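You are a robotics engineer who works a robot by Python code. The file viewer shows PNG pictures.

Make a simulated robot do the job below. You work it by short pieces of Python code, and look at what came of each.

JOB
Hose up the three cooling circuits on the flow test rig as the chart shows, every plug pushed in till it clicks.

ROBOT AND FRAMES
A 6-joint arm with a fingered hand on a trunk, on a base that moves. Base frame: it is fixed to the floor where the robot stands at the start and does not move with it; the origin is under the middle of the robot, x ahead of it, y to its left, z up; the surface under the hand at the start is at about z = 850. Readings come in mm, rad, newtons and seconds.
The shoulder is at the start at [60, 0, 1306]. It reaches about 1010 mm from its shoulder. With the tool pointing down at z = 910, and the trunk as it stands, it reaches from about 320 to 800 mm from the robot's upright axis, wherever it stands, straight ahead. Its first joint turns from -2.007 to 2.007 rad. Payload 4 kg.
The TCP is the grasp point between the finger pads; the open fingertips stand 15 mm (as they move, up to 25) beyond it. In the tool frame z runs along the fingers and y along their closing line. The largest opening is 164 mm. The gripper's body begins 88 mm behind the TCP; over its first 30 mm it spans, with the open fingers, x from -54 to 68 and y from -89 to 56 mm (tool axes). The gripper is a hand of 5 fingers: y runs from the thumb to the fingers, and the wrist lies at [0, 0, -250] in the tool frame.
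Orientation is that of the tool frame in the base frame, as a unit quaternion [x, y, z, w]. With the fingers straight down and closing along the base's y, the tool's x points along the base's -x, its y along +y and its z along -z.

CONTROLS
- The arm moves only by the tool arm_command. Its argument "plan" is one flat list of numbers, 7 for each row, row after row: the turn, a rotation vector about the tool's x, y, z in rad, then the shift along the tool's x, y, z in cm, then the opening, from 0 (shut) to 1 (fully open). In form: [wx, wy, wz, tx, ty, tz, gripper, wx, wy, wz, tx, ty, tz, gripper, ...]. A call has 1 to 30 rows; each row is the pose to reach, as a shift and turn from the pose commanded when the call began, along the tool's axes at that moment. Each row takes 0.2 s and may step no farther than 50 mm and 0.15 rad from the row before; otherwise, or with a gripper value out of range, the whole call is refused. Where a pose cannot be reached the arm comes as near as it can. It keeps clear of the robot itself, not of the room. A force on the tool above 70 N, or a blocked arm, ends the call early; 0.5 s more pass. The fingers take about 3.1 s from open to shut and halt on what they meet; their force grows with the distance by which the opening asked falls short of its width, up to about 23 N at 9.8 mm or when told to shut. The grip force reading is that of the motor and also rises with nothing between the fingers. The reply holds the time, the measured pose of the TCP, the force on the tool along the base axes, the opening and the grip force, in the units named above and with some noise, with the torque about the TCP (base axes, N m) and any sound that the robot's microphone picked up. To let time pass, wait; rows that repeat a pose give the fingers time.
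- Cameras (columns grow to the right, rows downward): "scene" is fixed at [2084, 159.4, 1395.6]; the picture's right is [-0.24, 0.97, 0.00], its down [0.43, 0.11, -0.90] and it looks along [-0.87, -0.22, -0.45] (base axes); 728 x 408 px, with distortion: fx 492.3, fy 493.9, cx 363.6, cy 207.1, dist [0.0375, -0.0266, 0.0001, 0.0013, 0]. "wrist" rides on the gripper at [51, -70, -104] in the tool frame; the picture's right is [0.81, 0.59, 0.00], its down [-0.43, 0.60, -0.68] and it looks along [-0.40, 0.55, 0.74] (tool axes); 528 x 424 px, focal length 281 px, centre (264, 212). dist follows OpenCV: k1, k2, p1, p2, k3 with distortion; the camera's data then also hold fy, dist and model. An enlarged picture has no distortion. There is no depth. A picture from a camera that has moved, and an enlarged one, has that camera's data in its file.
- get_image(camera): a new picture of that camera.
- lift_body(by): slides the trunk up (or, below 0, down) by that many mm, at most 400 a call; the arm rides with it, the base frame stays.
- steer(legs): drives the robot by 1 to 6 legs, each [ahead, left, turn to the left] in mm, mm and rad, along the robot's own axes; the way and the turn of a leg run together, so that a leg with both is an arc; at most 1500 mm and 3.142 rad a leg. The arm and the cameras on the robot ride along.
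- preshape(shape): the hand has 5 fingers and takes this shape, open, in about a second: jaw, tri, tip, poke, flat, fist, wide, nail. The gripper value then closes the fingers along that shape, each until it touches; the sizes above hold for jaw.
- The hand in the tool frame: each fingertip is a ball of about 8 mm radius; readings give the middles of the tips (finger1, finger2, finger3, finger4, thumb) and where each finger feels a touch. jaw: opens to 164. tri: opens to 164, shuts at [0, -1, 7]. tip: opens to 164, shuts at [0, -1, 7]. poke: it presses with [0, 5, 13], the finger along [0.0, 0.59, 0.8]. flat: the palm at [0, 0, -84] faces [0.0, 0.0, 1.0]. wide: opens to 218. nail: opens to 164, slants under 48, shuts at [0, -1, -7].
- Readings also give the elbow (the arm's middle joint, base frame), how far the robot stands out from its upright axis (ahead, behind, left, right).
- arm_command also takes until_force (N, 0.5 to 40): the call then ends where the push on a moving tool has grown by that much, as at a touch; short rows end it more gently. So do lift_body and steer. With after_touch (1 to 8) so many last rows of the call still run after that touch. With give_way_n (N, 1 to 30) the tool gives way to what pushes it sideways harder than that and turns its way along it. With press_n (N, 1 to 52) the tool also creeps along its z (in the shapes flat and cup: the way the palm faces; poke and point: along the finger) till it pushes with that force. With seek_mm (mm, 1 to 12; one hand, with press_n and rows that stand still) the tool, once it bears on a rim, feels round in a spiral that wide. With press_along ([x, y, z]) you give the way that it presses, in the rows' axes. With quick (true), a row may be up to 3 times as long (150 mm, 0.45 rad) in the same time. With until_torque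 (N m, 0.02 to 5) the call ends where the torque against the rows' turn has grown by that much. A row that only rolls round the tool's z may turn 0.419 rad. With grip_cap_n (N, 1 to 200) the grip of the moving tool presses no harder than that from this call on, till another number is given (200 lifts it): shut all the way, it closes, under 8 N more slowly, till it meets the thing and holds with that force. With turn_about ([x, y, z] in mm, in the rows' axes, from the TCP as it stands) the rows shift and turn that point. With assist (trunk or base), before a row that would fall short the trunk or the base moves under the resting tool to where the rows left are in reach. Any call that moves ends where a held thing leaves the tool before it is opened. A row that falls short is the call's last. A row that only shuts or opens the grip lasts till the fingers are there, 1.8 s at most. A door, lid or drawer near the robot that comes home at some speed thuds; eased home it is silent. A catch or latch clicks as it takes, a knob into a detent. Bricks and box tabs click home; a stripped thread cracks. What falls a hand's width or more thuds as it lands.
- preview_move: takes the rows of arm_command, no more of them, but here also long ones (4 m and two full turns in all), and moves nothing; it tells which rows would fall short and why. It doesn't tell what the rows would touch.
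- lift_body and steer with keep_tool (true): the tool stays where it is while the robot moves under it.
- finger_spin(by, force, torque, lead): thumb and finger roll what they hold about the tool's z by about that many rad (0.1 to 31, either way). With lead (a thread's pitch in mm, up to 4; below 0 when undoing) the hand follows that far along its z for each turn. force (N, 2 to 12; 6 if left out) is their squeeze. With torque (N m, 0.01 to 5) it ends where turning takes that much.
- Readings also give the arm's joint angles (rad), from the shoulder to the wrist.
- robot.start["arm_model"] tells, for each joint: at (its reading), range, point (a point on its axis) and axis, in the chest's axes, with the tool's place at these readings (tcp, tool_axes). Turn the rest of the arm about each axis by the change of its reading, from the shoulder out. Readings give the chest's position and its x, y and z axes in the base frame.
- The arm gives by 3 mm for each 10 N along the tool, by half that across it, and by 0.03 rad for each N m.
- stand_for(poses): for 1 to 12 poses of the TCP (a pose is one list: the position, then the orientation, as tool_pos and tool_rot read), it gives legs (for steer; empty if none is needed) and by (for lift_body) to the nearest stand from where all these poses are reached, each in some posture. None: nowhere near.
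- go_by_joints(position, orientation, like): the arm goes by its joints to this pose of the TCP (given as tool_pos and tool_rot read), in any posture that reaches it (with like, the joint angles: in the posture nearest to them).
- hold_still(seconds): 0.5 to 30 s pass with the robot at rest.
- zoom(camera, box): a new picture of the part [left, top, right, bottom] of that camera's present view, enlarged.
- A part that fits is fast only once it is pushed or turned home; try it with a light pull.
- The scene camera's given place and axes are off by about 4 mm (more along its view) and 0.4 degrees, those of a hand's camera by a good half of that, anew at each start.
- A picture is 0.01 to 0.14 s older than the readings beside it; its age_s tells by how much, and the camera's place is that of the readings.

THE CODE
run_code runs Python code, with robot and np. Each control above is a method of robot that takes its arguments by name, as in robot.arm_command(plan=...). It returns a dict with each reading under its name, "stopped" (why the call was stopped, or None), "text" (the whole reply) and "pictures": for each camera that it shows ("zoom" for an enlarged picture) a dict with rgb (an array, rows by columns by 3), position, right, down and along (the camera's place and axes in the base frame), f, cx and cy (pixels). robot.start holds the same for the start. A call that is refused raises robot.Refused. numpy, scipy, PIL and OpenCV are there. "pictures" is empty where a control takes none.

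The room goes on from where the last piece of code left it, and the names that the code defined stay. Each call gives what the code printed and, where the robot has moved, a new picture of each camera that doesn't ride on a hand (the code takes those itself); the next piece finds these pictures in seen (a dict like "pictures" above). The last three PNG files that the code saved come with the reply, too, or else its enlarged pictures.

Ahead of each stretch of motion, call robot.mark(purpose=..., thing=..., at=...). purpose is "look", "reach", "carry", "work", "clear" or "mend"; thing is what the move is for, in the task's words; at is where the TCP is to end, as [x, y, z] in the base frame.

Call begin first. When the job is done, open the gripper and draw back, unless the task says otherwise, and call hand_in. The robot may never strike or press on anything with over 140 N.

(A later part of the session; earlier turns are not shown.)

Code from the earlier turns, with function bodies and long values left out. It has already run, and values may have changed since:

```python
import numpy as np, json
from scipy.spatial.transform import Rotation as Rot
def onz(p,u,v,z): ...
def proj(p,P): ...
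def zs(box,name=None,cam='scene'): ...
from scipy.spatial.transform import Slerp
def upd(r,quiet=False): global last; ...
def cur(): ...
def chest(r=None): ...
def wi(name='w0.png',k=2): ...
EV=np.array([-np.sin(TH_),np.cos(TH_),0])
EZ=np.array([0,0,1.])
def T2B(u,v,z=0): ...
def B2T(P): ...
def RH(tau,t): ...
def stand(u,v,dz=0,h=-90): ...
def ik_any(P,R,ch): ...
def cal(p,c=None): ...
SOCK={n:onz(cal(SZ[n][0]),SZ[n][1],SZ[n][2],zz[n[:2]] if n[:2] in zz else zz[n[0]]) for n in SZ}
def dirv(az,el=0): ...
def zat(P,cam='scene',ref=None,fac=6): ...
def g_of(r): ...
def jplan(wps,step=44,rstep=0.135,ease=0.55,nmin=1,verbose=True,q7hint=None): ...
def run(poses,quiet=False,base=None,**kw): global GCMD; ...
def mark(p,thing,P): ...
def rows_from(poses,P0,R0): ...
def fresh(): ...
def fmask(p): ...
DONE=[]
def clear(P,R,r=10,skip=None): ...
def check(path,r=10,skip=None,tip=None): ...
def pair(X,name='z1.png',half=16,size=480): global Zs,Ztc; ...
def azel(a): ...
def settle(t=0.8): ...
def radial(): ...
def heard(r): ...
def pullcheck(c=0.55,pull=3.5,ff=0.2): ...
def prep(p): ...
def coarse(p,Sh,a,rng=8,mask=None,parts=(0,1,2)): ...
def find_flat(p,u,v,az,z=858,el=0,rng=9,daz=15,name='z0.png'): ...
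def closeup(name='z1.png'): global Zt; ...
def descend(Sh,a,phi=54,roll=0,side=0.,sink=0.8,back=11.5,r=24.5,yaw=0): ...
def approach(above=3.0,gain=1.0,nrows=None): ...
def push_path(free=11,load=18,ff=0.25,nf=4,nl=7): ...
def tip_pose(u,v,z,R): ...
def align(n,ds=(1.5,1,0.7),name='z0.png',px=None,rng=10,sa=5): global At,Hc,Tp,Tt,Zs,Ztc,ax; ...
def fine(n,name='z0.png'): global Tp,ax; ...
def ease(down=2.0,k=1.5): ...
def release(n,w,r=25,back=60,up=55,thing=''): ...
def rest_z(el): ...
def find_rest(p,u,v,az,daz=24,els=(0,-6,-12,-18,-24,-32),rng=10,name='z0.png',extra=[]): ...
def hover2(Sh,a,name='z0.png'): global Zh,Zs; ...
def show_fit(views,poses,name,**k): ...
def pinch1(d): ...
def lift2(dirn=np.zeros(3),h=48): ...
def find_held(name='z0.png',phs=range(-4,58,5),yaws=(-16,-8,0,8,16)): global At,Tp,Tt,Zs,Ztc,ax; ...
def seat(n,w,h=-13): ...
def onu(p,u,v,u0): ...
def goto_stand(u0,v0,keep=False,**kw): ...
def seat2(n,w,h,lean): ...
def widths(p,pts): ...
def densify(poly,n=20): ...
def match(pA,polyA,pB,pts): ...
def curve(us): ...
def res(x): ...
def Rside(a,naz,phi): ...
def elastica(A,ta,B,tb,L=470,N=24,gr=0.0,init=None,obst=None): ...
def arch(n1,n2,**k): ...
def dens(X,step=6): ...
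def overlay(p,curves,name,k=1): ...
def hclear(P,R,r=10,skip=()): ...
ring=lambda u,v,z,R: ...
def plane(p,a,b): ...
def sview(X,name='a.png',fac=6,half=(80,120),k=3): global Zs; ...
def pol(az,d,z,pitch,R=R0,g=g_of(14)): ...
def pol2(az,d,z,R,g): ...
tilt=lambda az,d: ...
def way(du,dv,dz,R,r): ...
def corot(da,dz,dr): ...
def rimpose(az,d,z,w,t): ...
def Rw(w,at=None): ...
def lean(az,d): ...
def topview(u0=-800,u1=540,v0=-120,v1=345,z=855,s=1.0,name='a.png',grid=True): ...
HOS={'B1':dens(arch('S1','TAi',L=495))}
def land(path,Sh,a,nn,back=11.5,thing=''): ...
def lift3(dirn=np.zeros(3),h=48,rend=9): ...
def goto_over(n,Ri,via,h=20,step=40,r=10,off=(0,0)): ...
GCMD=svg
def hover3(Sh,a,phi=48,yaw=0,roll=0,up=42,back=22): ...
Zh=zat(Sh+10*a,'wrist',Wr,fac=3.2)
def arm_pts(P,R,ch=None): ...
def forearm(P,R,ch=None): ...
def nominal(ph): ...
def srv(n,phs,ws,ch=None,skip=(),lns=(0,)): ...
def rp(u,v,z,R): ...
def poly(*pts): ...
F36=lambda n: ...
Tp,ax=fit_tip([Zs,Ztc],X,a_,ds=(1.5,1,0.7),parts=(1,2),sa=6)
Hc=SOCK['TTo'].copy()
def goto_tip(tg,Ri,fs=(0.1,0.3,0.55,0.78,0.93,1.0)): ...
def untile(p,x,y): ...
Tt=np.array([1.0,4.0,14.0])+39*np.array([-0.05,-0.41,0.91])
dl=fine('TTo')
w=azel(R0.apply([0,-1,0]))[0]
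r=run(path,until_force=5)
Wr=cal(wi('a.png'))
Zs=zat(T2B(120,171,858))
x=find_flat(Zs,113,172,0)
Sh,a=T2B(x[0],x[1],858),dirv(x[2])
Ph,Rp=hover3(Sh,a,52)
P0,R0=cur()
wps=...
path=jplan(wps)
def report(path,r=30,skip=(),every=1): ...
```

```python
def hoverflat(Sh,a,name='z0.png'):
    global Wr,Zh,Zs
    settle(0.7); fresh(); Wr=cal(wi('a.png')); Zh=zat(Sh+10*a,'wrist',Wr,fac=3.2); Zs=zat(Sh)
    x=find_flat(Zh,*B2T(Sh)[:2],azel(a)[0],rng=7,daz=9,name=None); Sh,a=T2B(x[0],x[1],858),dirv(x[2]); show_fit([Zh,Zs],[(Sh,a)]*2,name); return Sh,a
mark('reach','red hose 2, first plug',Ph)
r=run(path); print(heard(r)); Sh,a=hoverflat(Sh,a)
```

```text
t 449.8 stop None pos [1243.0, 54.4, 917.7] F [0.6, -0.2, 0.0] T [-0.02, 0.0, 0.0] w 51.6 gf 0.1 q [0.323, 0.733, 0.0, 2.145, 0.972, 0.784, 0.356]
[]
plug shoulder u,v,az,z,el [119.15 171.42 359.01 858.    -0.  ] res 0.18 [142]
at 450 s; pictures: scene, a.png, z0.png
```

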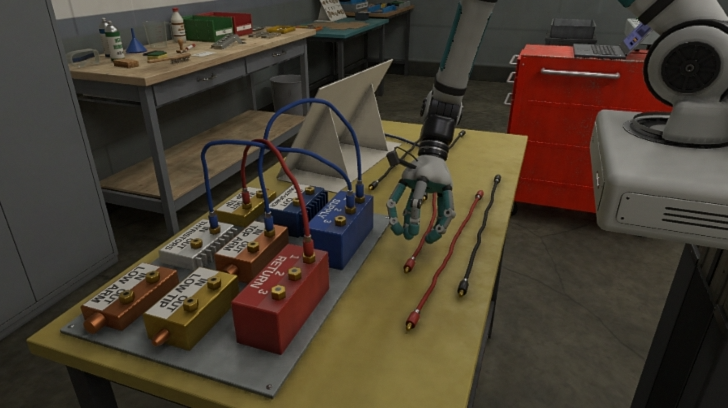

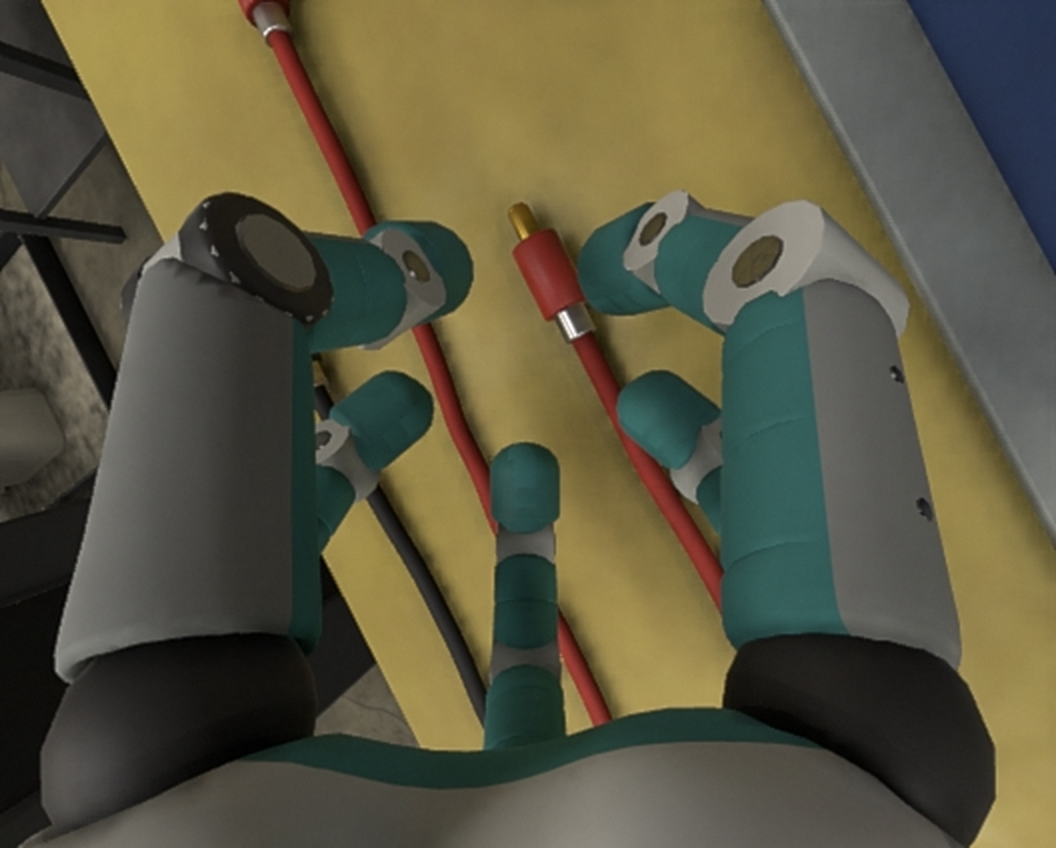

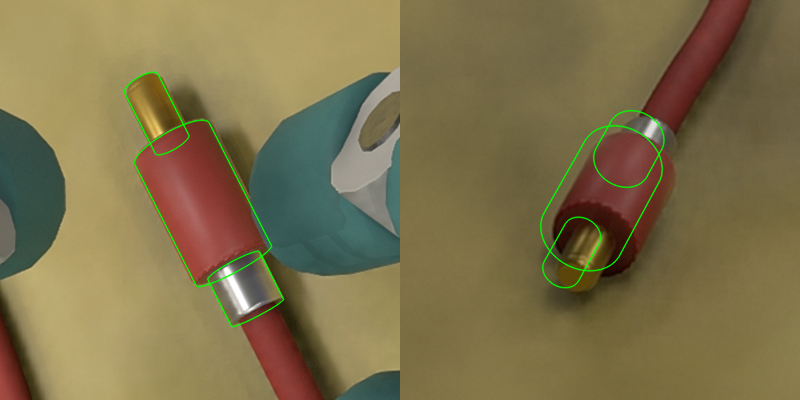

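```python
path,nn=descend(Sh,a,phi=52,sink=0.6,back=11.5); check(path)
r=land(path,Sh,a,nn,11.5,'red hose 2, first plug')
```

```text
min clearance (-3, 'table') at row 6 of 6
t 451.4 stop None pos [1266.3, 45.4, 874.8] F [0.8, 0.5, 3.4] T [-0.02, 0.05, -0.05] w 33.4 gf 0.1 q [0.264, 0.846, 0.0, 2.11, 1.121, 0.726, 0.262]
[[23.1, -7.2, 8.1], [13.7, 19.5, 5.2], [-14.3, 19.7, 5.8], [-23.0, -8.5, 7.2], [0.4, -24.0, 6.2]] [None, [13.3, 26.5, 11.1], [-13.7, 26.6, 10.7], None, None] []
tips z 859.3 858.5 ahead -0.1 side 3.1 down -0.9
at 451 s; pictures: scene, z1.png
```

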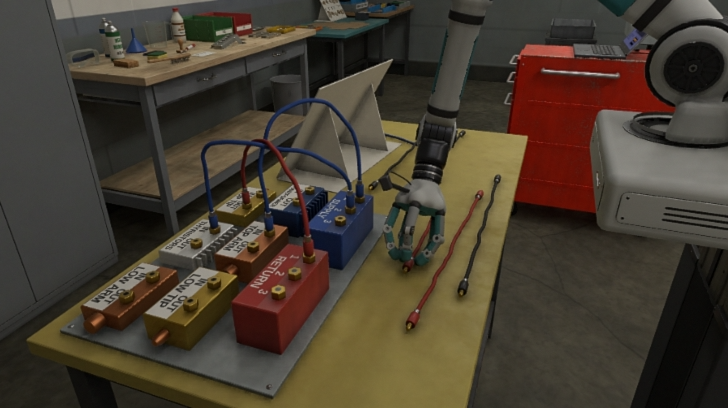

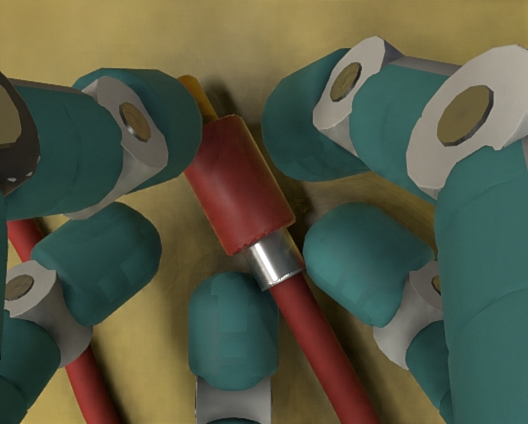

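```python
r=pinch1(nn*1.8-a*2.0); fresh(); closeup('a.png')
f=np.array(r['fingertips']); sp=np.linalg.norm(f[1]-f[2]); print('spacing',sp)
if sp>20.5:
    mark('carry','red plug to RETURN 2',SOCK['R2']+60*EZ)
    r=lift3(-a*0.3,h=55,rend=9); settle(1.2); find_held()
```

```text
t 456.9 stop None pos [1263.1, 46.9, 874.1] F [0.2, 0.4, -0.1] T [0.01, 0.0, 0.01] w 28.2 gf 2.9 q [0.269, 0.853, 0.0, 2.105, 1.117, 0.726, 0.26]
[[16.1, -5.0, 4.9], [11.2, 14.9, 5.0], [-12.9, 14.8, 4.9], [-14.9, -4.3, 4.8], [-0.1, -18.9, 4.6]] [None, [5.0, 15.2, 5.9], [-5.0, 13.8, 3.7], None, None]
spacing 24.100414934187338
t 459.4 stop None pos [1249.2, 47.4, 927.4] F [-0.1, 0.3, 0.1] T [0.03, -0.01, -0.01] w 18.6 gf 8.1 q [0.305, 0.702, 0.0, 2.159, 0.995, 0.782, 0.379]
[[8.9, -3.1, 2.8], [10.8, 10.3, 4.3], [-12.0, 8.9, 6.1], [-8.2, -3.0, 3.5], [-0.4, -13.6, 4.2]] [None, [5.0, 7.8, 5.6], [-7.4, 7.2, 3.5], [-7.7, -0.3, 7.2], None]
coarse 41 0 3.61 e 0.6
tip [145.28 169.39 904.3 ] axis(uvz) [ 0.99 -0.02 -0.17] res 0.18 [96, 48] | tool: shoulder [ 0.09  5.93 15.18] axis [ 0.   -0.68  0.74] phi 42.5
spacing 22.9 behind shoulder 9.8 axis outside pinch by 4.0 side 0.6
at 461 s; pictures: scene, a.png, z0.png
```

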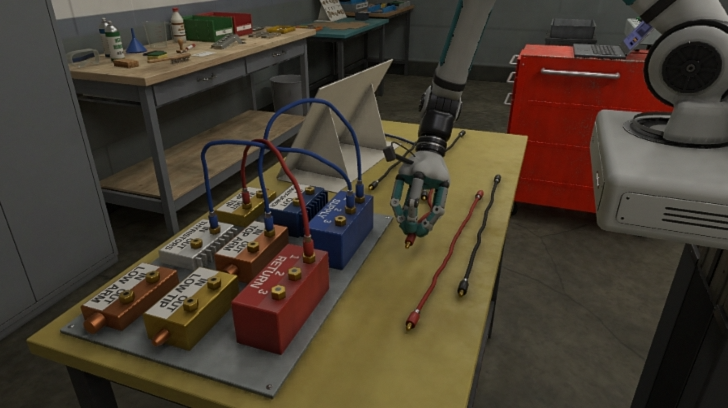

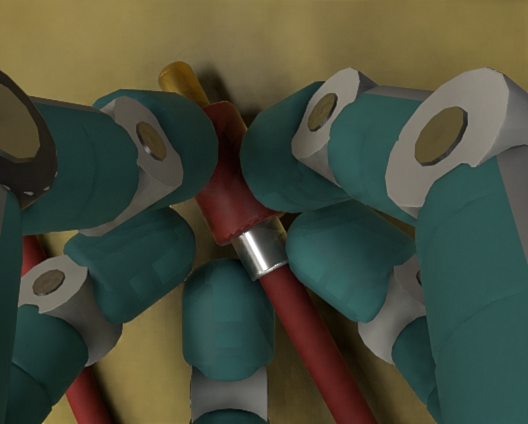

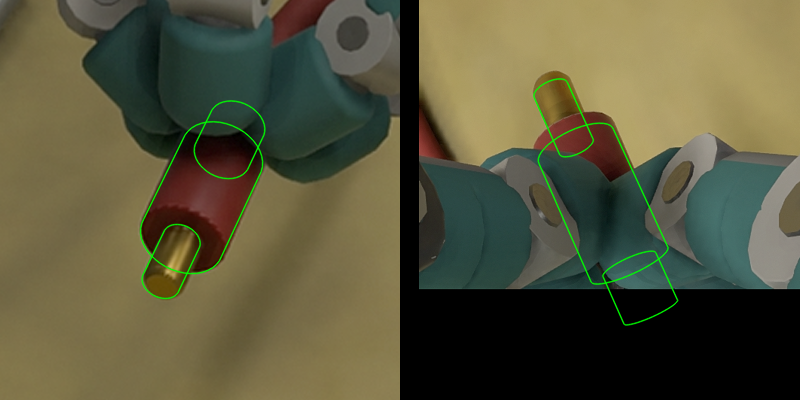

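```python
def srv2(n,ws,chs,skip=(),ln=0):
    for w in ws:
        R=lean(90,ln)*Rw(w); P=SOCK[n]-13*EZ-R.apply(Tt); hc=hclear(P,R,10,skip)
        print(n,'w',w,[[float(round(ik_any(P+h*EZ,R,ch)[1],2)) for h in (40,-15)] for ch in chs],clear(P,R,10,n),{k:v for k,v in hc.items() if min(v)<45},{k:v for k,v in forearm(P,R,chs[0])[1].items() if v<45 and k not in skip})
c,A=chest(); print(B2T(c))
srv2('R2',(350,0,8,15,65,75),[chest(),(c+60*EZ,A),stand(200,622,-47),stand(320,622,-47)])
```

```text
[  75.4   621.78 1258.8 ]
R2 w 350 [[-0.27, -0.23], [-0.22, -0.2], [-0.03, 0.03], [0.14, 0.2]] (6, 'R3*') {'Rd1': (39, 178)} {}
R2 w 0 [[-0.14, -0.09], [-0.09, -0.06], [0.08, 0.14], [0.25, 0.31]] (5, 'R3*') {'Rd1': (42, 181)} {}
R2 w 8 [[-0.04, 0.01], [0.01, 0.05], [0.17, 0.23], [0.33, 0.39]] (5, 'R3*') {'Rd1': (40, 183)} {}
R2 w 15 [[0.05, 0.1], [0.1, 0.14], [0.25, 0.31], [0.41, 0.47]] (6, 'R3*') {'Rd1': (38, 184)} {}
R2 w 65 [[0.66, 0.63], [0.62, 0.5], [0.4, 0.44], [0.25, 0.29]] (20, 'R3*') {'Rd1': (26, 173)} {}
R2 w 75 [[0.56, 0.56], [0.54, 0.65], [0.32, 0.36], [0.2, 0.23]] (22, 'R1*') {'Rd1': (25, 167)} {}
at 461 s; pictures: none, as the robot has not moved
```

```python
Ri=Rw(72); P0,R0=cur(); t=B2T(SOCK['R2'])
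wps=[tip_pose(140,175,1010,RH(0,36)),tip_pose(255,200,1075,RH(8,25)),tip_pose(400,190,1050,RH(35,-5)),tip_pose(375,90,1005,RH(62,-32)),tip_pose(t[0],t[1]+1,t[2]+20,Ri)]
path=jplan(wps,step=42); check(path); report(path); print([int(B2T(P+R.apply(Tt))[2]) for P,R,g in path])
r=run(path); print(heard(r),r['fingertips']); settle(1.0); Zb=cal(zs([300,120,480,290],'b.png'))
if not r['stopped']: d=align('R2'); print(azel(ax))
```

```text
rows 21 joint margins [1.14 0.44 0.29 1.47 0.51 0.72] q end [-0.76  0.62  0.    1.98 -1.39  0.65  2.28]
min clearance (36, 'R1*') at row 21 of 21
{'B1': (77, 69), 'B2': (69, 76), 'Rd1': (39, 177)} forearm {'B1': 133, 'B2': 188, 'Rd1': 230, 'chart': 267}
[914, 946, 986, 1024, 1050, 1067, 1075, 1070, 1068, 1066, 1065, 1060, 1048, 1034, 1023, 1016, 1009, 1004, 993, 974, 967]
t 468.2 stop None pos [1479.8, -92.9, 1011.8] F [0.3, 0.8, -0.4] T [0.02, -0.01, 0.0] w 18.3 gf 7.7 q [-0.757, 0.618, 0.0, 1.979, -1.388, 0.651, 2.278]
[] [[8.9, -3.1, 2.8], [10.8, 10.3, 4.3], [-10.5, 9.3, 5.6], [-8.2, -3.0, 3.5], [-0.4, -13.6, 4.2]]
coarse 2.72 (0, 0) 0.39
tip [340.83  37.05 962.81] axis(uvz) [-0.01 -0.02 -1.  ] res 0.19 [50, 73] | tool: shoulder [ 0.67  4.61 18.57] axis [ 0.01 -0.66  0.75] phi 41.0
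spacing 21.4 behind shoulder 13.7 axis outside pinch by 5.0 side 0.4
hole [342.3   36.44 946.51] vs map [-2.42 -1.4  -0.99] e 0.78 r,score [(5.2, 0.42), (5.17, 0.42)] | hole-tip [  1.47  -0.61 -16.3 ] tilt 1.5
(np.float64(236.78392577364937), np.float64(-88.52329335058832))
at 470 s; pictures: scene, b.png, z0.png
```

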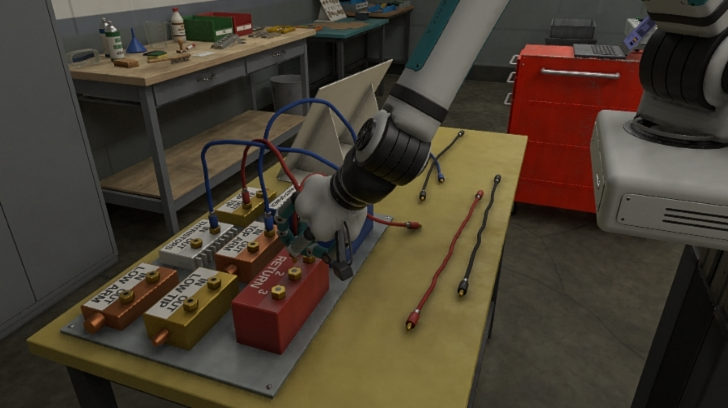

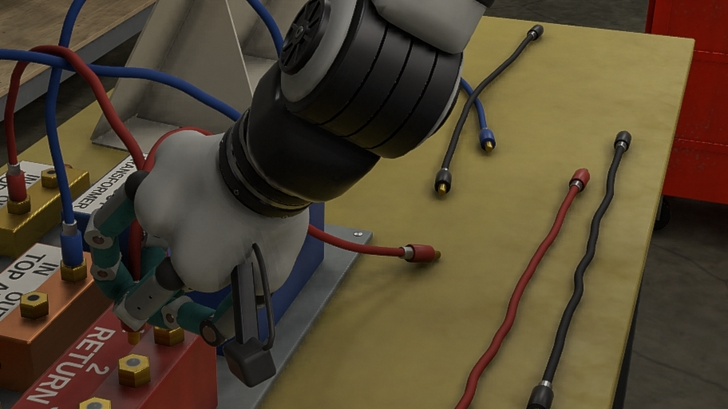

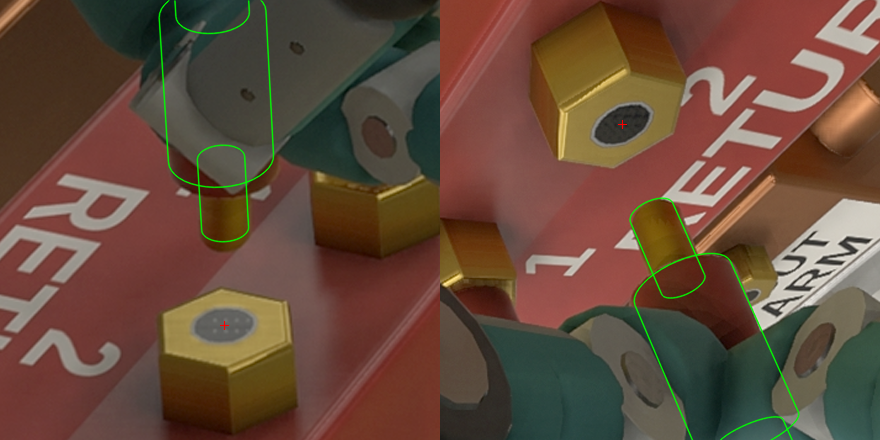

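```python
Ri=Rw(88); pa=goto_tip(Hc+11*EZ,Ri,fs=(0.25,0.65,0.92,1.0)); P,R,_=pa[-1]; print(clear(P-24*EZ,R,10,'R2'),hclear(P-24*EZ,R,10),[round(ik_any(P-EZ*h,R,chest())[1],2) for h in (0,25,45)])
r=run(pa); print(r['fingertips']); settle(0.8); d=align('R2'); print(azel(ax))
```

```text
(15, 'R1*') {'B1': (178, 326), 'B2': (157, 284), 'Rd1': (19, 157)} [np.float64(0.46), np.float64(0.48), np.float64(0.49)]
t 473.3 stop None pos [1476.5, -94.0, 1009.3] F [0.1, 1.1, 0.1] T [-0.05, 0.02, 0.01] w 18.3 gf 8.3 q [-0.675, 0.557, 0.0, 2.1, -1.78, 0.454, 2.374]
[[8.9, -3.1, 2.8], [10.8, 10.3, 4.3], [-10.5, 9.3, 5.6], [-8.2, -3.0, 3.5], [-0.4, -13.6, 4.2]]
coarse 3.28 (0, 4) 0.21
tip [344.29  36.82 960.61] axis(uvz) [-0.02 -0.05 -1.  ] res 0.07 [76, 62] | tool: shoulder [ 2.69  2.05 14.65] axis [-0.01 -0.62  0.79] phi 38.1
spacing 21.4 behind shoulder 12.4 axis outside pinch by -0.1 side 2.7
hole [345.    37.84 948.28] vs map [0.28 0.01 0.78] e 0.53 r,score [(5.17, 0.42), (5.23, 0.42)] | hole-tip [  0.71   1.02 -12.34] tilt 3.2
(np.float64(246.79449701517433), np.float64(-86.8275080454647))
at 475 s; pictures: scene, z0.png
```

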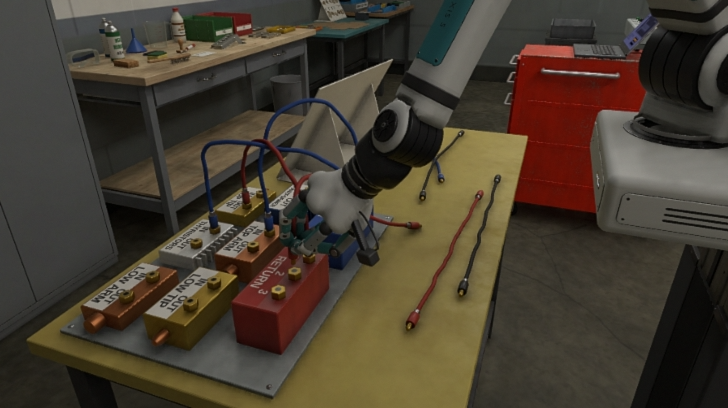

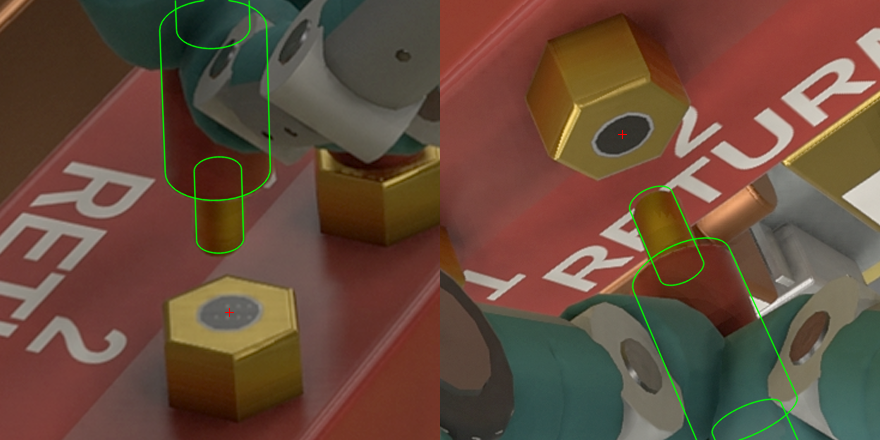

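```python
def push2(n,dl,free=11,load=20,ff=0.1,lim=30):
    P0,R0=cur(); z0=P0[2]
    if np.linalg.norm(dl)>0.3: upd(robot.arm_command(plan=rows_from([(P0+dl,R0,GCMD)],P0,R0)),True)
    r=run(push_path(free,load,ff),until_force=lim,give_way_n=2); H=heard(r)
    for k in range(2):
        if r['stopped'] and 'left the tool' in r['stopped'] and not H:
            P1,R1=cur(); rd=radial(); rest=max(0,free+1-(z0-P1[2]))+load
            r=run([(P1-(EZ+ff*rd)*z,R1,GCMD) for z in np.linspace(rest/8,rest,8)],until_force=lim-2,give_way_n=2); H=heard(r)
    print('HEARD',H,'moved',cur()[0]-P0,r['fingertips']); pair(Hc+8*EZ,half=28); return r
def insert(n,thing,gain=0.8,load=19,ff=0.1,auto=True):
    global dl
    pa=approach(3.0,gain); r=run(pa); settle(0.7); pair(Hc+5*EZ,name='b.png'); dl=fine(n)
    if auto and np.linalg.norm(dl[:2])<2.0 and -5<dl[2]<-0.5 and not r['stopped']:
        mark('work',thing,cur()[0]-20*EZ); return push2(n,np.r_[dl[:2]*0.85,0],free=9-dl[2],load=load,ff=ff)
r=insert('R2','red plug into RETURN 2')
```

```text
t 477.7 stop None pos [1476.2, -96.3, 1001.2] F [0.1, 0.7, -0.6] T [-0.01, 0.02, -0.02] w 18.3 gf 8.1 q [-0.656, 0.569, 0.0, 2.08, -1.737, 0.405, 2.33]
tip [345.29  37.31 951.42] axis(uvz) [ 0.02 -0.   -1.  ] res 0.1 [65, 50] | tool: shoulder [ 2.46  2.24 15.73] axis [ 0.01 -0.62  0.78] phi 38.7
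hole-tip [-0.29  0.53 -3.15]
t 482.4 stop None pos [1477.9, -94.1, 976.8] F [2.4, 1.1, 18.2] T [-0.24, -0.01, 0.01] w 18.2 gf 7.9 q [-0.663, 0.632, 0.0, 2.075, -1.88, 0.431, 2.489]
HEARD ['heard: snap'] moved [  3.85   1.14 -24.46] [[8.1, -2.2, 2.8], [11.6, 11.3, 5.7], [-11.2, 11.0, 4.7], [-8.2, -2.1, 2.6], [0.3, -11.7, 4.5]]
at 483 s; pictures: scene, b.png, z0.png, z1.png
```

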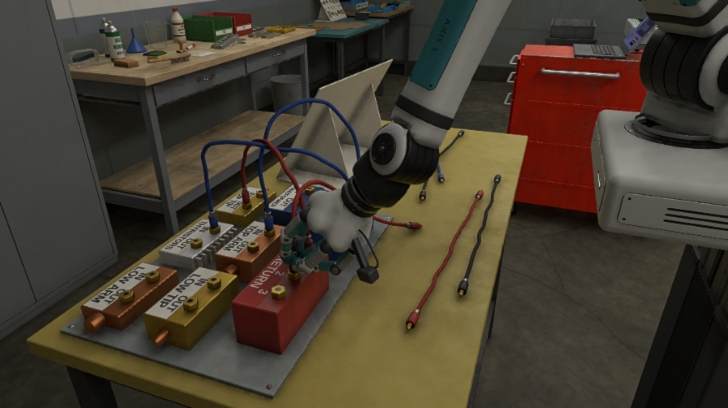

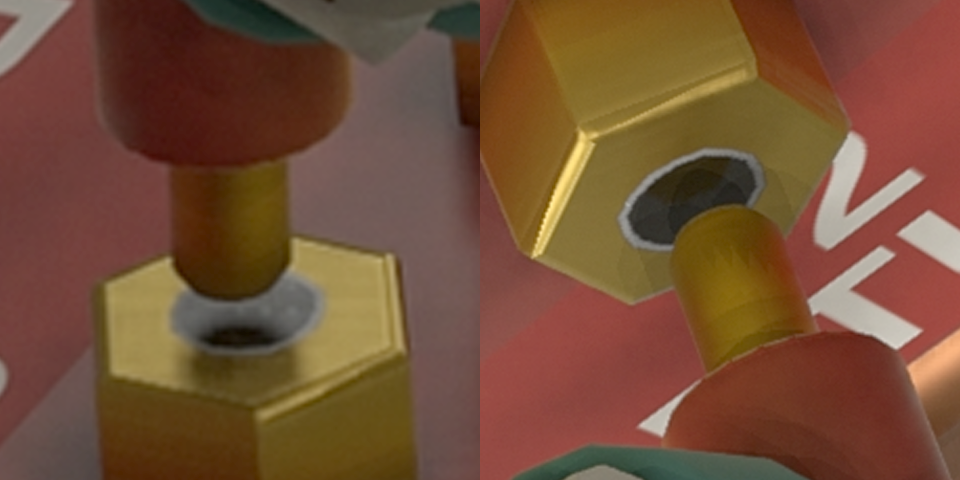

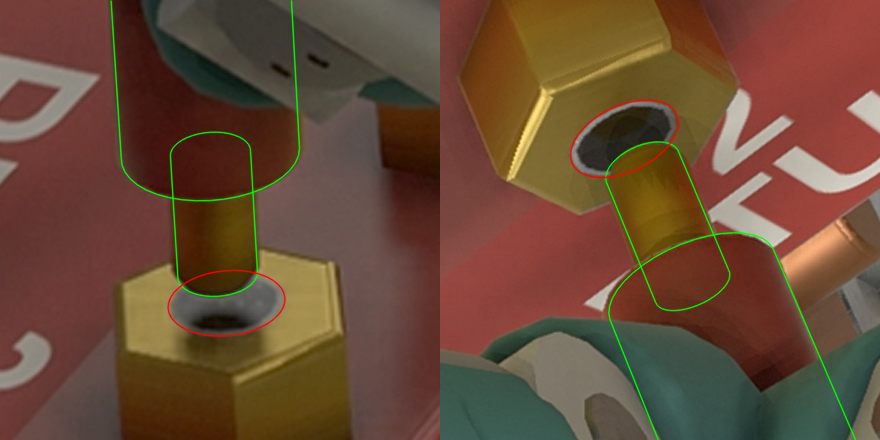

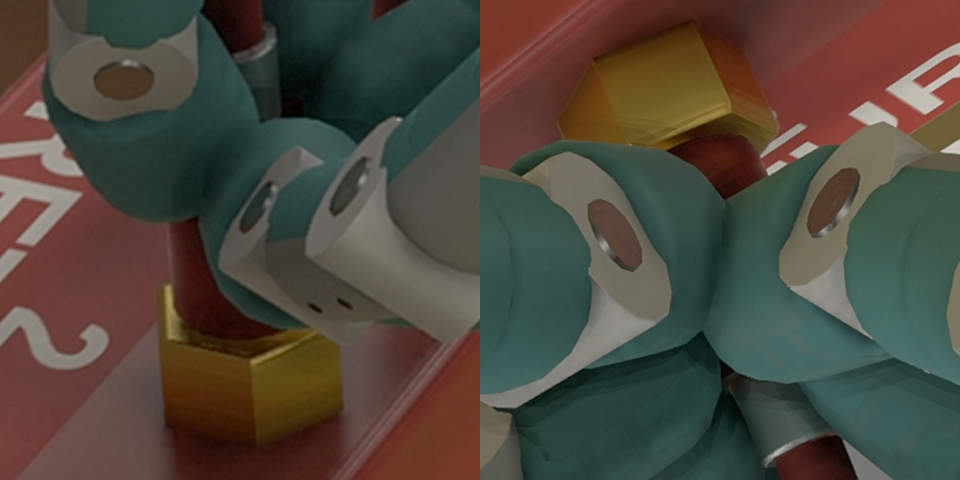

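```python
def leave(n,thing,pts,r=34,lim=6,tilt=0.0):
    """pts: (azimuth offset from the thumb's side, distance, rise) corner points of the way out"""
    P0,R0=cur(); w=azel(R0.apply([0,-1,0]))[0]; X=[np.zeros(3)]
    for da,d,z in pts: X.append(X[-1]+dirv(w+da)*d+EZ*z)
    X=dens(np.array(X),5)[1:]; path=[(P0-2*EZ+x,lean(w,-tilt*(i+1)/len(X))*R0,g_of(r)) for i,x in enumerate(X)]
    check(path,skip=n); print('w',round(w),[float(round(ik_any(P,R,chest())[1],2)) for P,R,g in path[::4]])
    mark('clear',thing,path[-1][0]); run([(P0-2*EZ,R0,g_of(r))],grip_cap_n=200,quiet=True)
    P1,R1=cur(); rr=run(path,until_force=lim,base=(P0-2*EZ,R0)); print(heard(rr)); settle(0.5); fresh(); return rr
r=pullcheck(c=0.62,pull=5,ff=0.1); pair(Hc+8*EZ,half=28)
if not heard(r):
    DONE.append('R2'); r=leave('R2','red hose at RETURN 2',[(0,26,12),(-35,30,16)],r=32)
    Wr=cal(wi('a.png')); Zs=cal(zs([230,120,480,290],'b.png'))
```

```text
t 486.3 stop None pos [1477.6, -94.6, 981.4] F [2.2, 0.9, -8.1] T [0.07, -0.04, 0.03] w 17.5 gf 7.9 q [-0.656, 0.611, 0.0, 2.075, -1.817, 0.41, 2.417]
moved [-0.3 -0.5  4.6] []
min clearance (14, 'R1*') at row 1 of 13
w 87 [0.48, 0.43, 0.41, 0.4]
t 491.8 stop None pos [1499.8, -47.1, 1009.0] F [-0.1, -0.3, 0.2] T [0.01, -0.03, -0.03] w 47.5 gf 0.1 q [-0.766, 0.503, 0.0, 2.169, -1.674, 0.459, 2.367]
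[]
at 492 s; pictures: scene, z1.png, a.png, b.png
```

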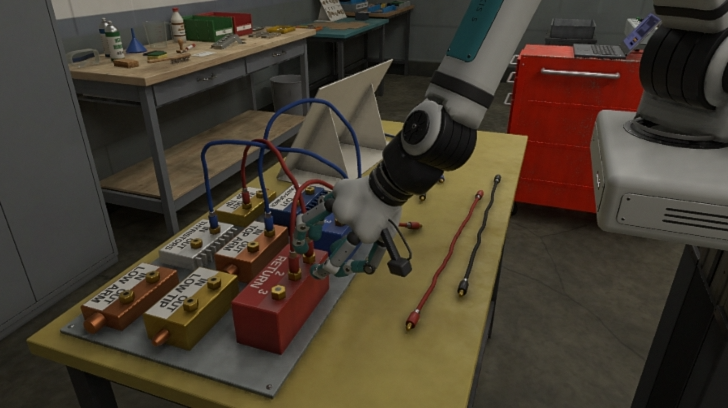

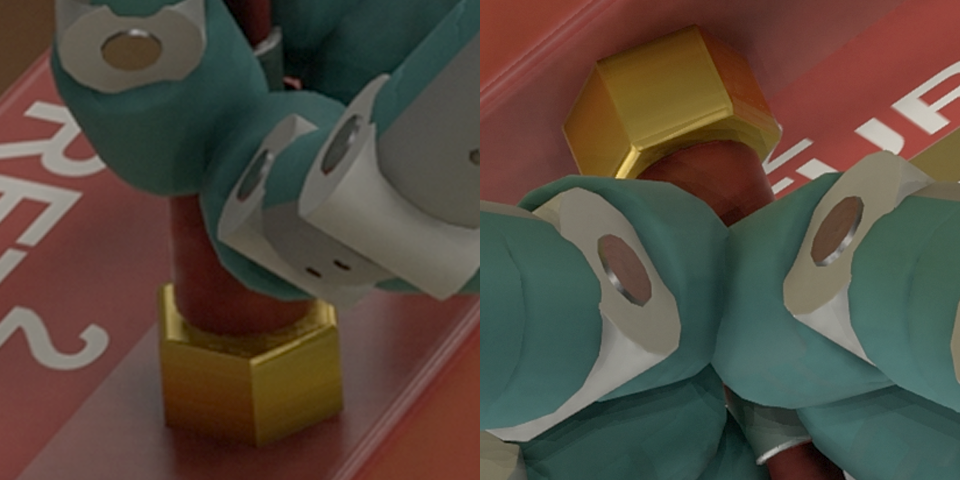

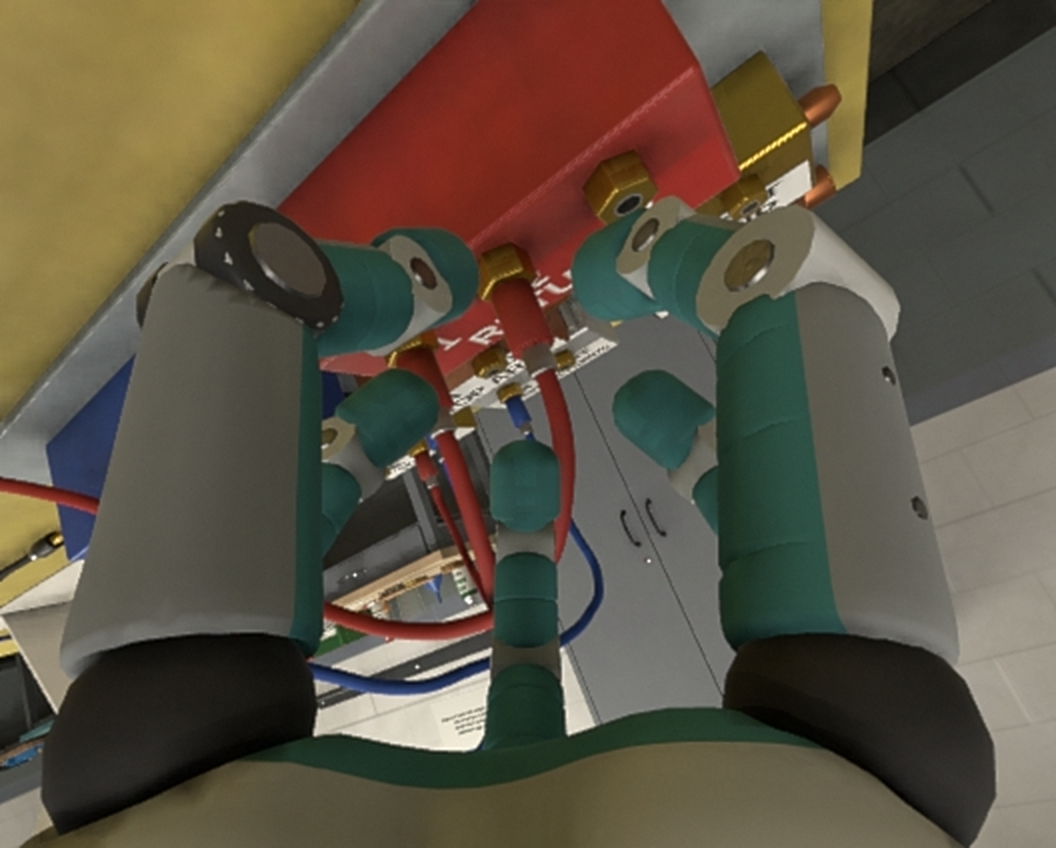

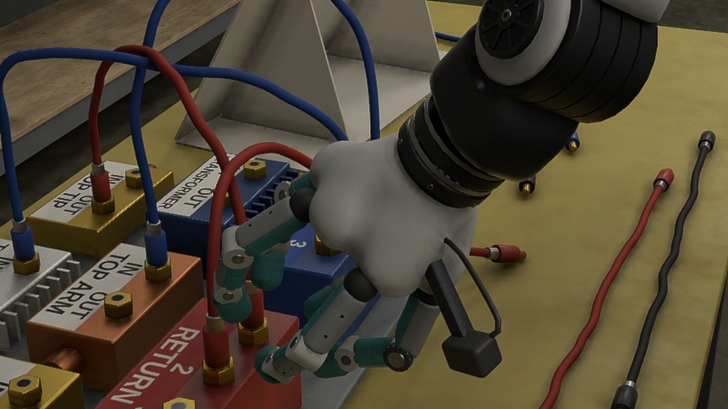

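```python
Zs=cal(zs([350,190,471,258],'b.png'))
t=B2T(onz(Zs,385,218,861)); print(t); Sh,a=find_rest(Zs,t[0],t[1],140,daz=30,els=(0,-8,-16,-24)); print(B2T(Sh),azel(a))
```

```text
[-15.02 143.53 861.  ]
rest fits [(1.94, [-5.5, 135.3, 148.1, -20.7, 0.1]), (1.81, [-5.0, 137.4, 152.2, -22.2, 0.1]), (1.54, [-3.6, 140.0, 161.8, -23.0, 0.0])]
[ -5.51 135.29 866.79] (np.float64(148.1141088671764), np.float64(-20.65967988458818))
at 492 s; pictures: b.png, z0.png
```

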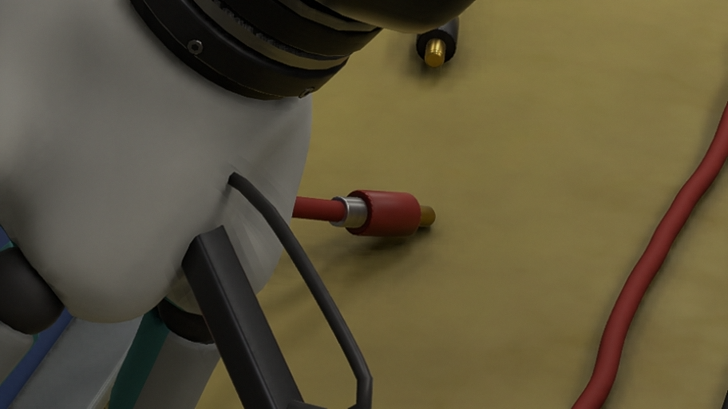

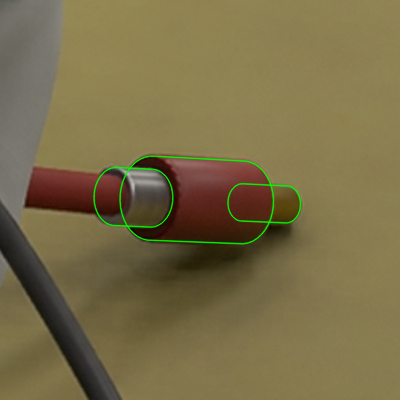

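```python
HOS['Rd2']=poly(F36('R2'),(335,38,1020),(300,45,1052),(240,55,1045),(160,75,985),(90,95,920),(40,112,885),Sh-10*a)
overlay(cal(zs([230,120,480,290],None)),[(HOS['Rd2'][::3],(255,255,0))],'b.png',1)
for roll in (-12,0,12):
    pa,nn=descend(Sh,a,phi=46,roll=roll,sink=3.5,back=12); P,R,_=pa[-1]; print(roll,azel(R.apply([0,0,-1])),hclear(P,R,24.5),clear(P,R,24.5),forearm(P,R))
```

```text
-12 (np.float64(307.69478885314135), np.float64(64.61657872059587)) {'B1': (-19, 113), 'B2': (45, 145), 'Rd1': (145, 297), 'Rd2': (2, 129)} (3, 'S') (0.57, {'B1': -22, 'B2': 42, 'Rd1': 140, 'Rd2': 104, 'chart': 215})
0 (np.float64(328.1141088671764), np.float64(66.6596798845882)) {'B1': (17, 128), 'B2': (50, 151), 'Rd1': (153, 296), 'Rd2': (2, 127)} (8, 'table') (0.65, {'B1': 12, 'B2': 49, 'Rd1': 149, 'Rd2': 93, 'chart': 254})
12 (np.float64(348.5334288812114), np.float64(64.61657872059584)) {'B1': (35, 144), 'B2': (56, 159), 'Rd1': (158, 292), 'Rd2': (2, 126)} (5, 'table') (0.55, {'B1': 48, 'B2': 63, 'Rd1': 153, 'Rd2': 83, 'chart': 293})
at 492 s; pictures: b.png
```

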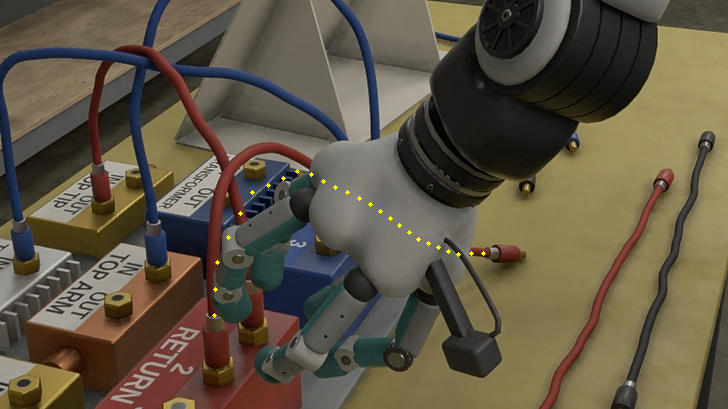

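```python
Ph,Rp=hover3(Sh,a,46,0,10,up=42,back=16); P0,R0=cur(); sl=Slerp([0,1],Rot.concatenate([R0,Rp]))
wps=[(T2B(345,165,1045),sl(0.2),g_of(32)),(T2B(180,215,1045),sl(0.65),g_of(32)),(T2B(40,175,975),sl(0.97),g_of(33)),(Ph,Rp,g_of(34))]
path=jplan(wps); check(path); report(path)
def hoverrest(Sh,a):
    global Wr,Zh,Zs
    settle(0.7); fresh(); Wr=cal(wi('a.png')); Zh=zat(Sh+10*a,'wrist',Wr,fac=3.2); Zs=zat(Sh); az,el=azel(a)
    t=B2T(Sh+13*a); S1_,a1=find_rest(Zh,t[0],t[1],az,daz=15,els=(el+7,el,el-7),name=None); T1=S1_+39*a1
    # height from the fixed camera: slide along the hand camera's rays, the nose on the table
    Tn=onz(Zh,*proj(Zh,T1),853.6); best=None
    for z in np.arange(858,900,0.5):
        S=onz(Zh,*proj(Zh,S1_),z); aa=(Tn-S)/np.linalg.norm(Tn-S); S=Tn-39*aa if False else S
        sc=coarse(Zs,S,aa,2.0,fmask(Zs))[1]-0.15*abs(np.linalg.norm(Tn-S)-39)
        if best is None or sc>best[0]: best=(sc,S,aa)
    _,S,aa=best; print('wrist only',B2T(S1_),np.round(azel(a1)),'with scene',B2T(S),np.round(azel(aa)),round(np.linalg.norm(Tn-S),1)); show_fit([Zh,Zs],[(S,aa)]*2,'z0.png'); return S,aa
```

```text
rows 15 joint margins [1.17 0.47 0.18 1.27 0.71 0.72] q end [-0.05  0.66  0.    2.07 -0.7   0.66 -0.26]
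min clearance (20, 'S') at row 15 of 15
{'B1': (40, 155), 'B2': (66, 175), 'Rd1': (67, 221), 'Rd2': (28, 164)} forearm {'B1': 66, 'B2': 96, 'Rd1': 171, 'Rd2': 125, 'chart': 297}
at 492 s; pictures: none, as the robot has not moved
```

```python
mark('reach','red hose 2, free plug',Ph)
r=run(path); print(heard(r)); Sh,a=hoverrest(Sh,a)
```

```text
t 495.4 stop None pos [1142.9, 35.7, 928.2] F [0.1, -0.3, -0.7] T [-0.02, -0.01, -0.04] w 52.1 gf 0.1 q [-0.063, 0.663, 0.0, 2.077, -0.7, 0.66, -0.246]
[]
rest fits [(1.98, [-6.9, 135.8, 148.6, -27.1, 1.3]), (1.97, [-6.7, 136.9, 150.4, -28.7, 2.1]), (1.96, [-6.9, 135.6, 148.3, -27.4, 0.9])]
wrist only [ -6.89 135.79 871.52] [149. -27.] with scene [ -7.65 133.57 867.  ] [145. -21.] 37.8
at 495 s; pictures: scene, a.png, z0.png
```

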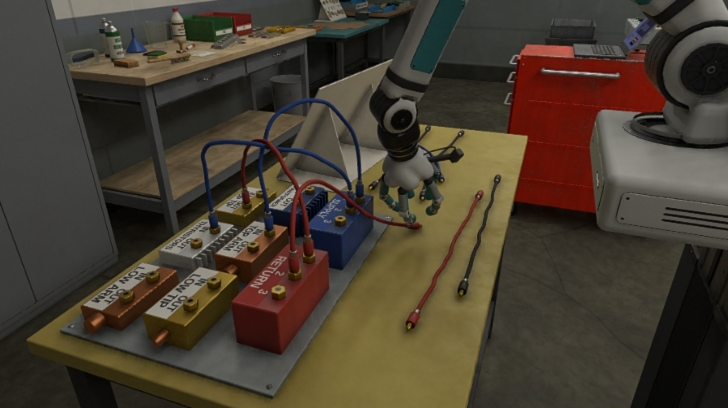

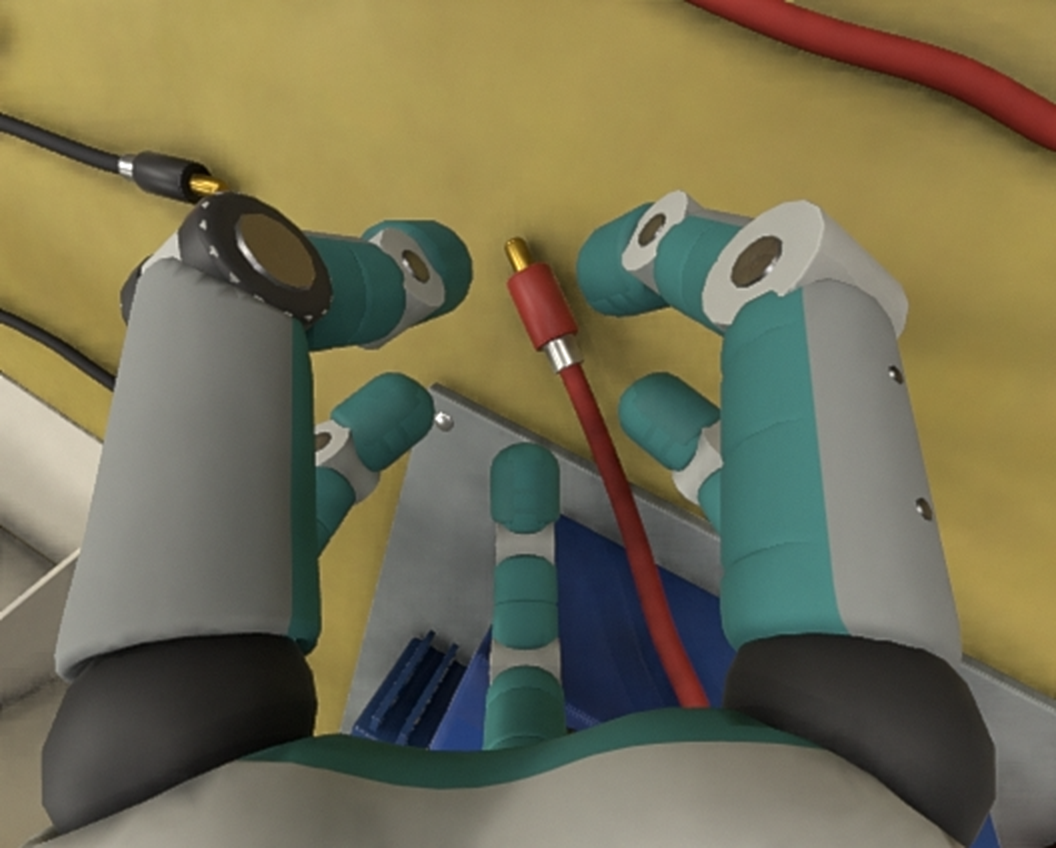

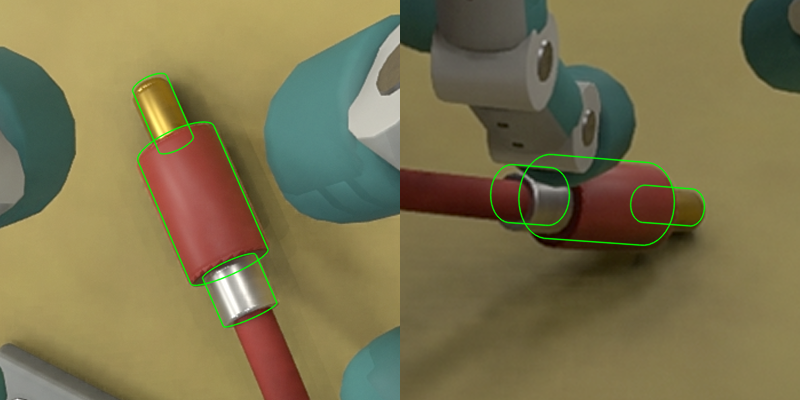

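```python
path,nn=descend(Sh,a,phi=46,roll=10,sink=3.0,back=11.5,yaw=2); check(path)
r=land(path,Sh,a,nn,11.5,'red hose 2, free plug')
```

```text
min clearance (6, 'table') at row 6 of 6
t 496.9 stop None pos [1131.5, 27.6, 882.3] F [-0.6, -0.2, 0.4] T [0.0, -0.03, -0.04] w 33.1 gf 0.1 q [-0.042, 0.796, 0.0, 2.005, -0.777, 0.621, -0.157]
[[19.2, -5.6, 5.3], [13.5, 18.2, 4.9], [-12.4, 17.5, 4.8], [-19.8, -6.1, 5.0], [-0.7, -22.8, 5.9]] None []
tips z 869.3 874.2 ahead 1.4 side -2.5 down -0.8
at 497 s; pictures: scene, z1.png
```

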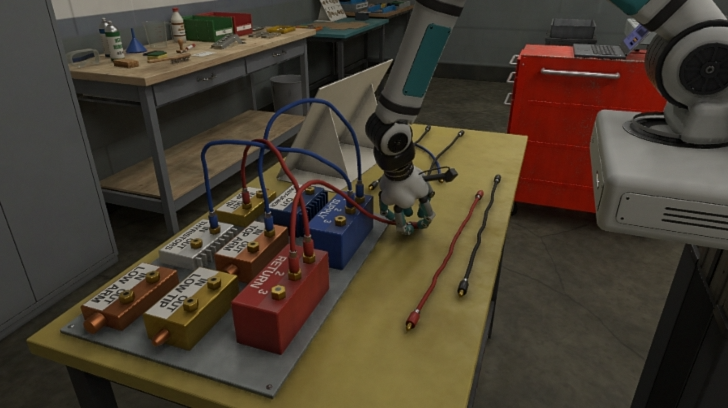

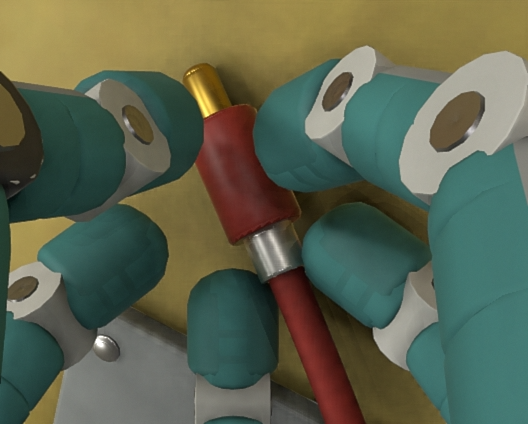

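```python
r=pinch1(nn*4.5-a*2.0); fresh(); closeup('a.png')
f=np.array(r['fingertips']); sp=np.linalg.norm(f[1]-f[2]); print('spacing',sp)
mark('carry','red plug to TRANSFORMER OUT',SOCK['TRo']+60*EZ)
r=lift3(EV*0.35,h=55,rend=9); settle(1.2); find_held(); Zt=closeup('z1.png')
```

```text
t 498.1 stop None pos [1132.8, 23.4, 879.1] F [0.9, 0.0, -0.9] T [-0.02, 0.0, 0.01] w 20.4 gf 0.8 q [-0.045, 0.808, 0.0, 1.993, -0.775, 0.621, -0.155]
[[15.2, -5.2, 6.0], [11.3, 15.1, 6.7], [-11.1, 13.9, 6.0], [-16.0, -4.9, 6.6], [-0.7, -16.4, 6.0]] None
spacing 22.443039009902378
t 500.5 stop None pos [1132.9, 43.1, 932.7] F [0.6, -0.2, 0.4] T [-0.01, -0.01, 0.0] w 0.0 gf 1.2 q [-0.047, 0.644, 0.0, 2.101, -0.723, 0.663, -0.218]
[[8.7, -1.6, 11.8], [9.8, 10.3, 11.7], [-9.2, 10.2, 12.4], [-10.1, -2.1, 12.9], [-0.3, -9.4, 10.0]] None
coarse 11 0 2.66 e 0.8
tip [-38.31 162.1  872.68] axis(uvz) [-0.5   0.16 -0.85] res 0.16 [71, 29] | tool: shoulder [ 2.44  2.68 29.44] axis [-0.01 -0.11  0.99] phi 6.6
spacing 19.0 behind shoulder 18.1 axis outside pinch by -5.5 side 2.4
at 501 s; pictures: scene, a.png, z0.png, z1.png
```

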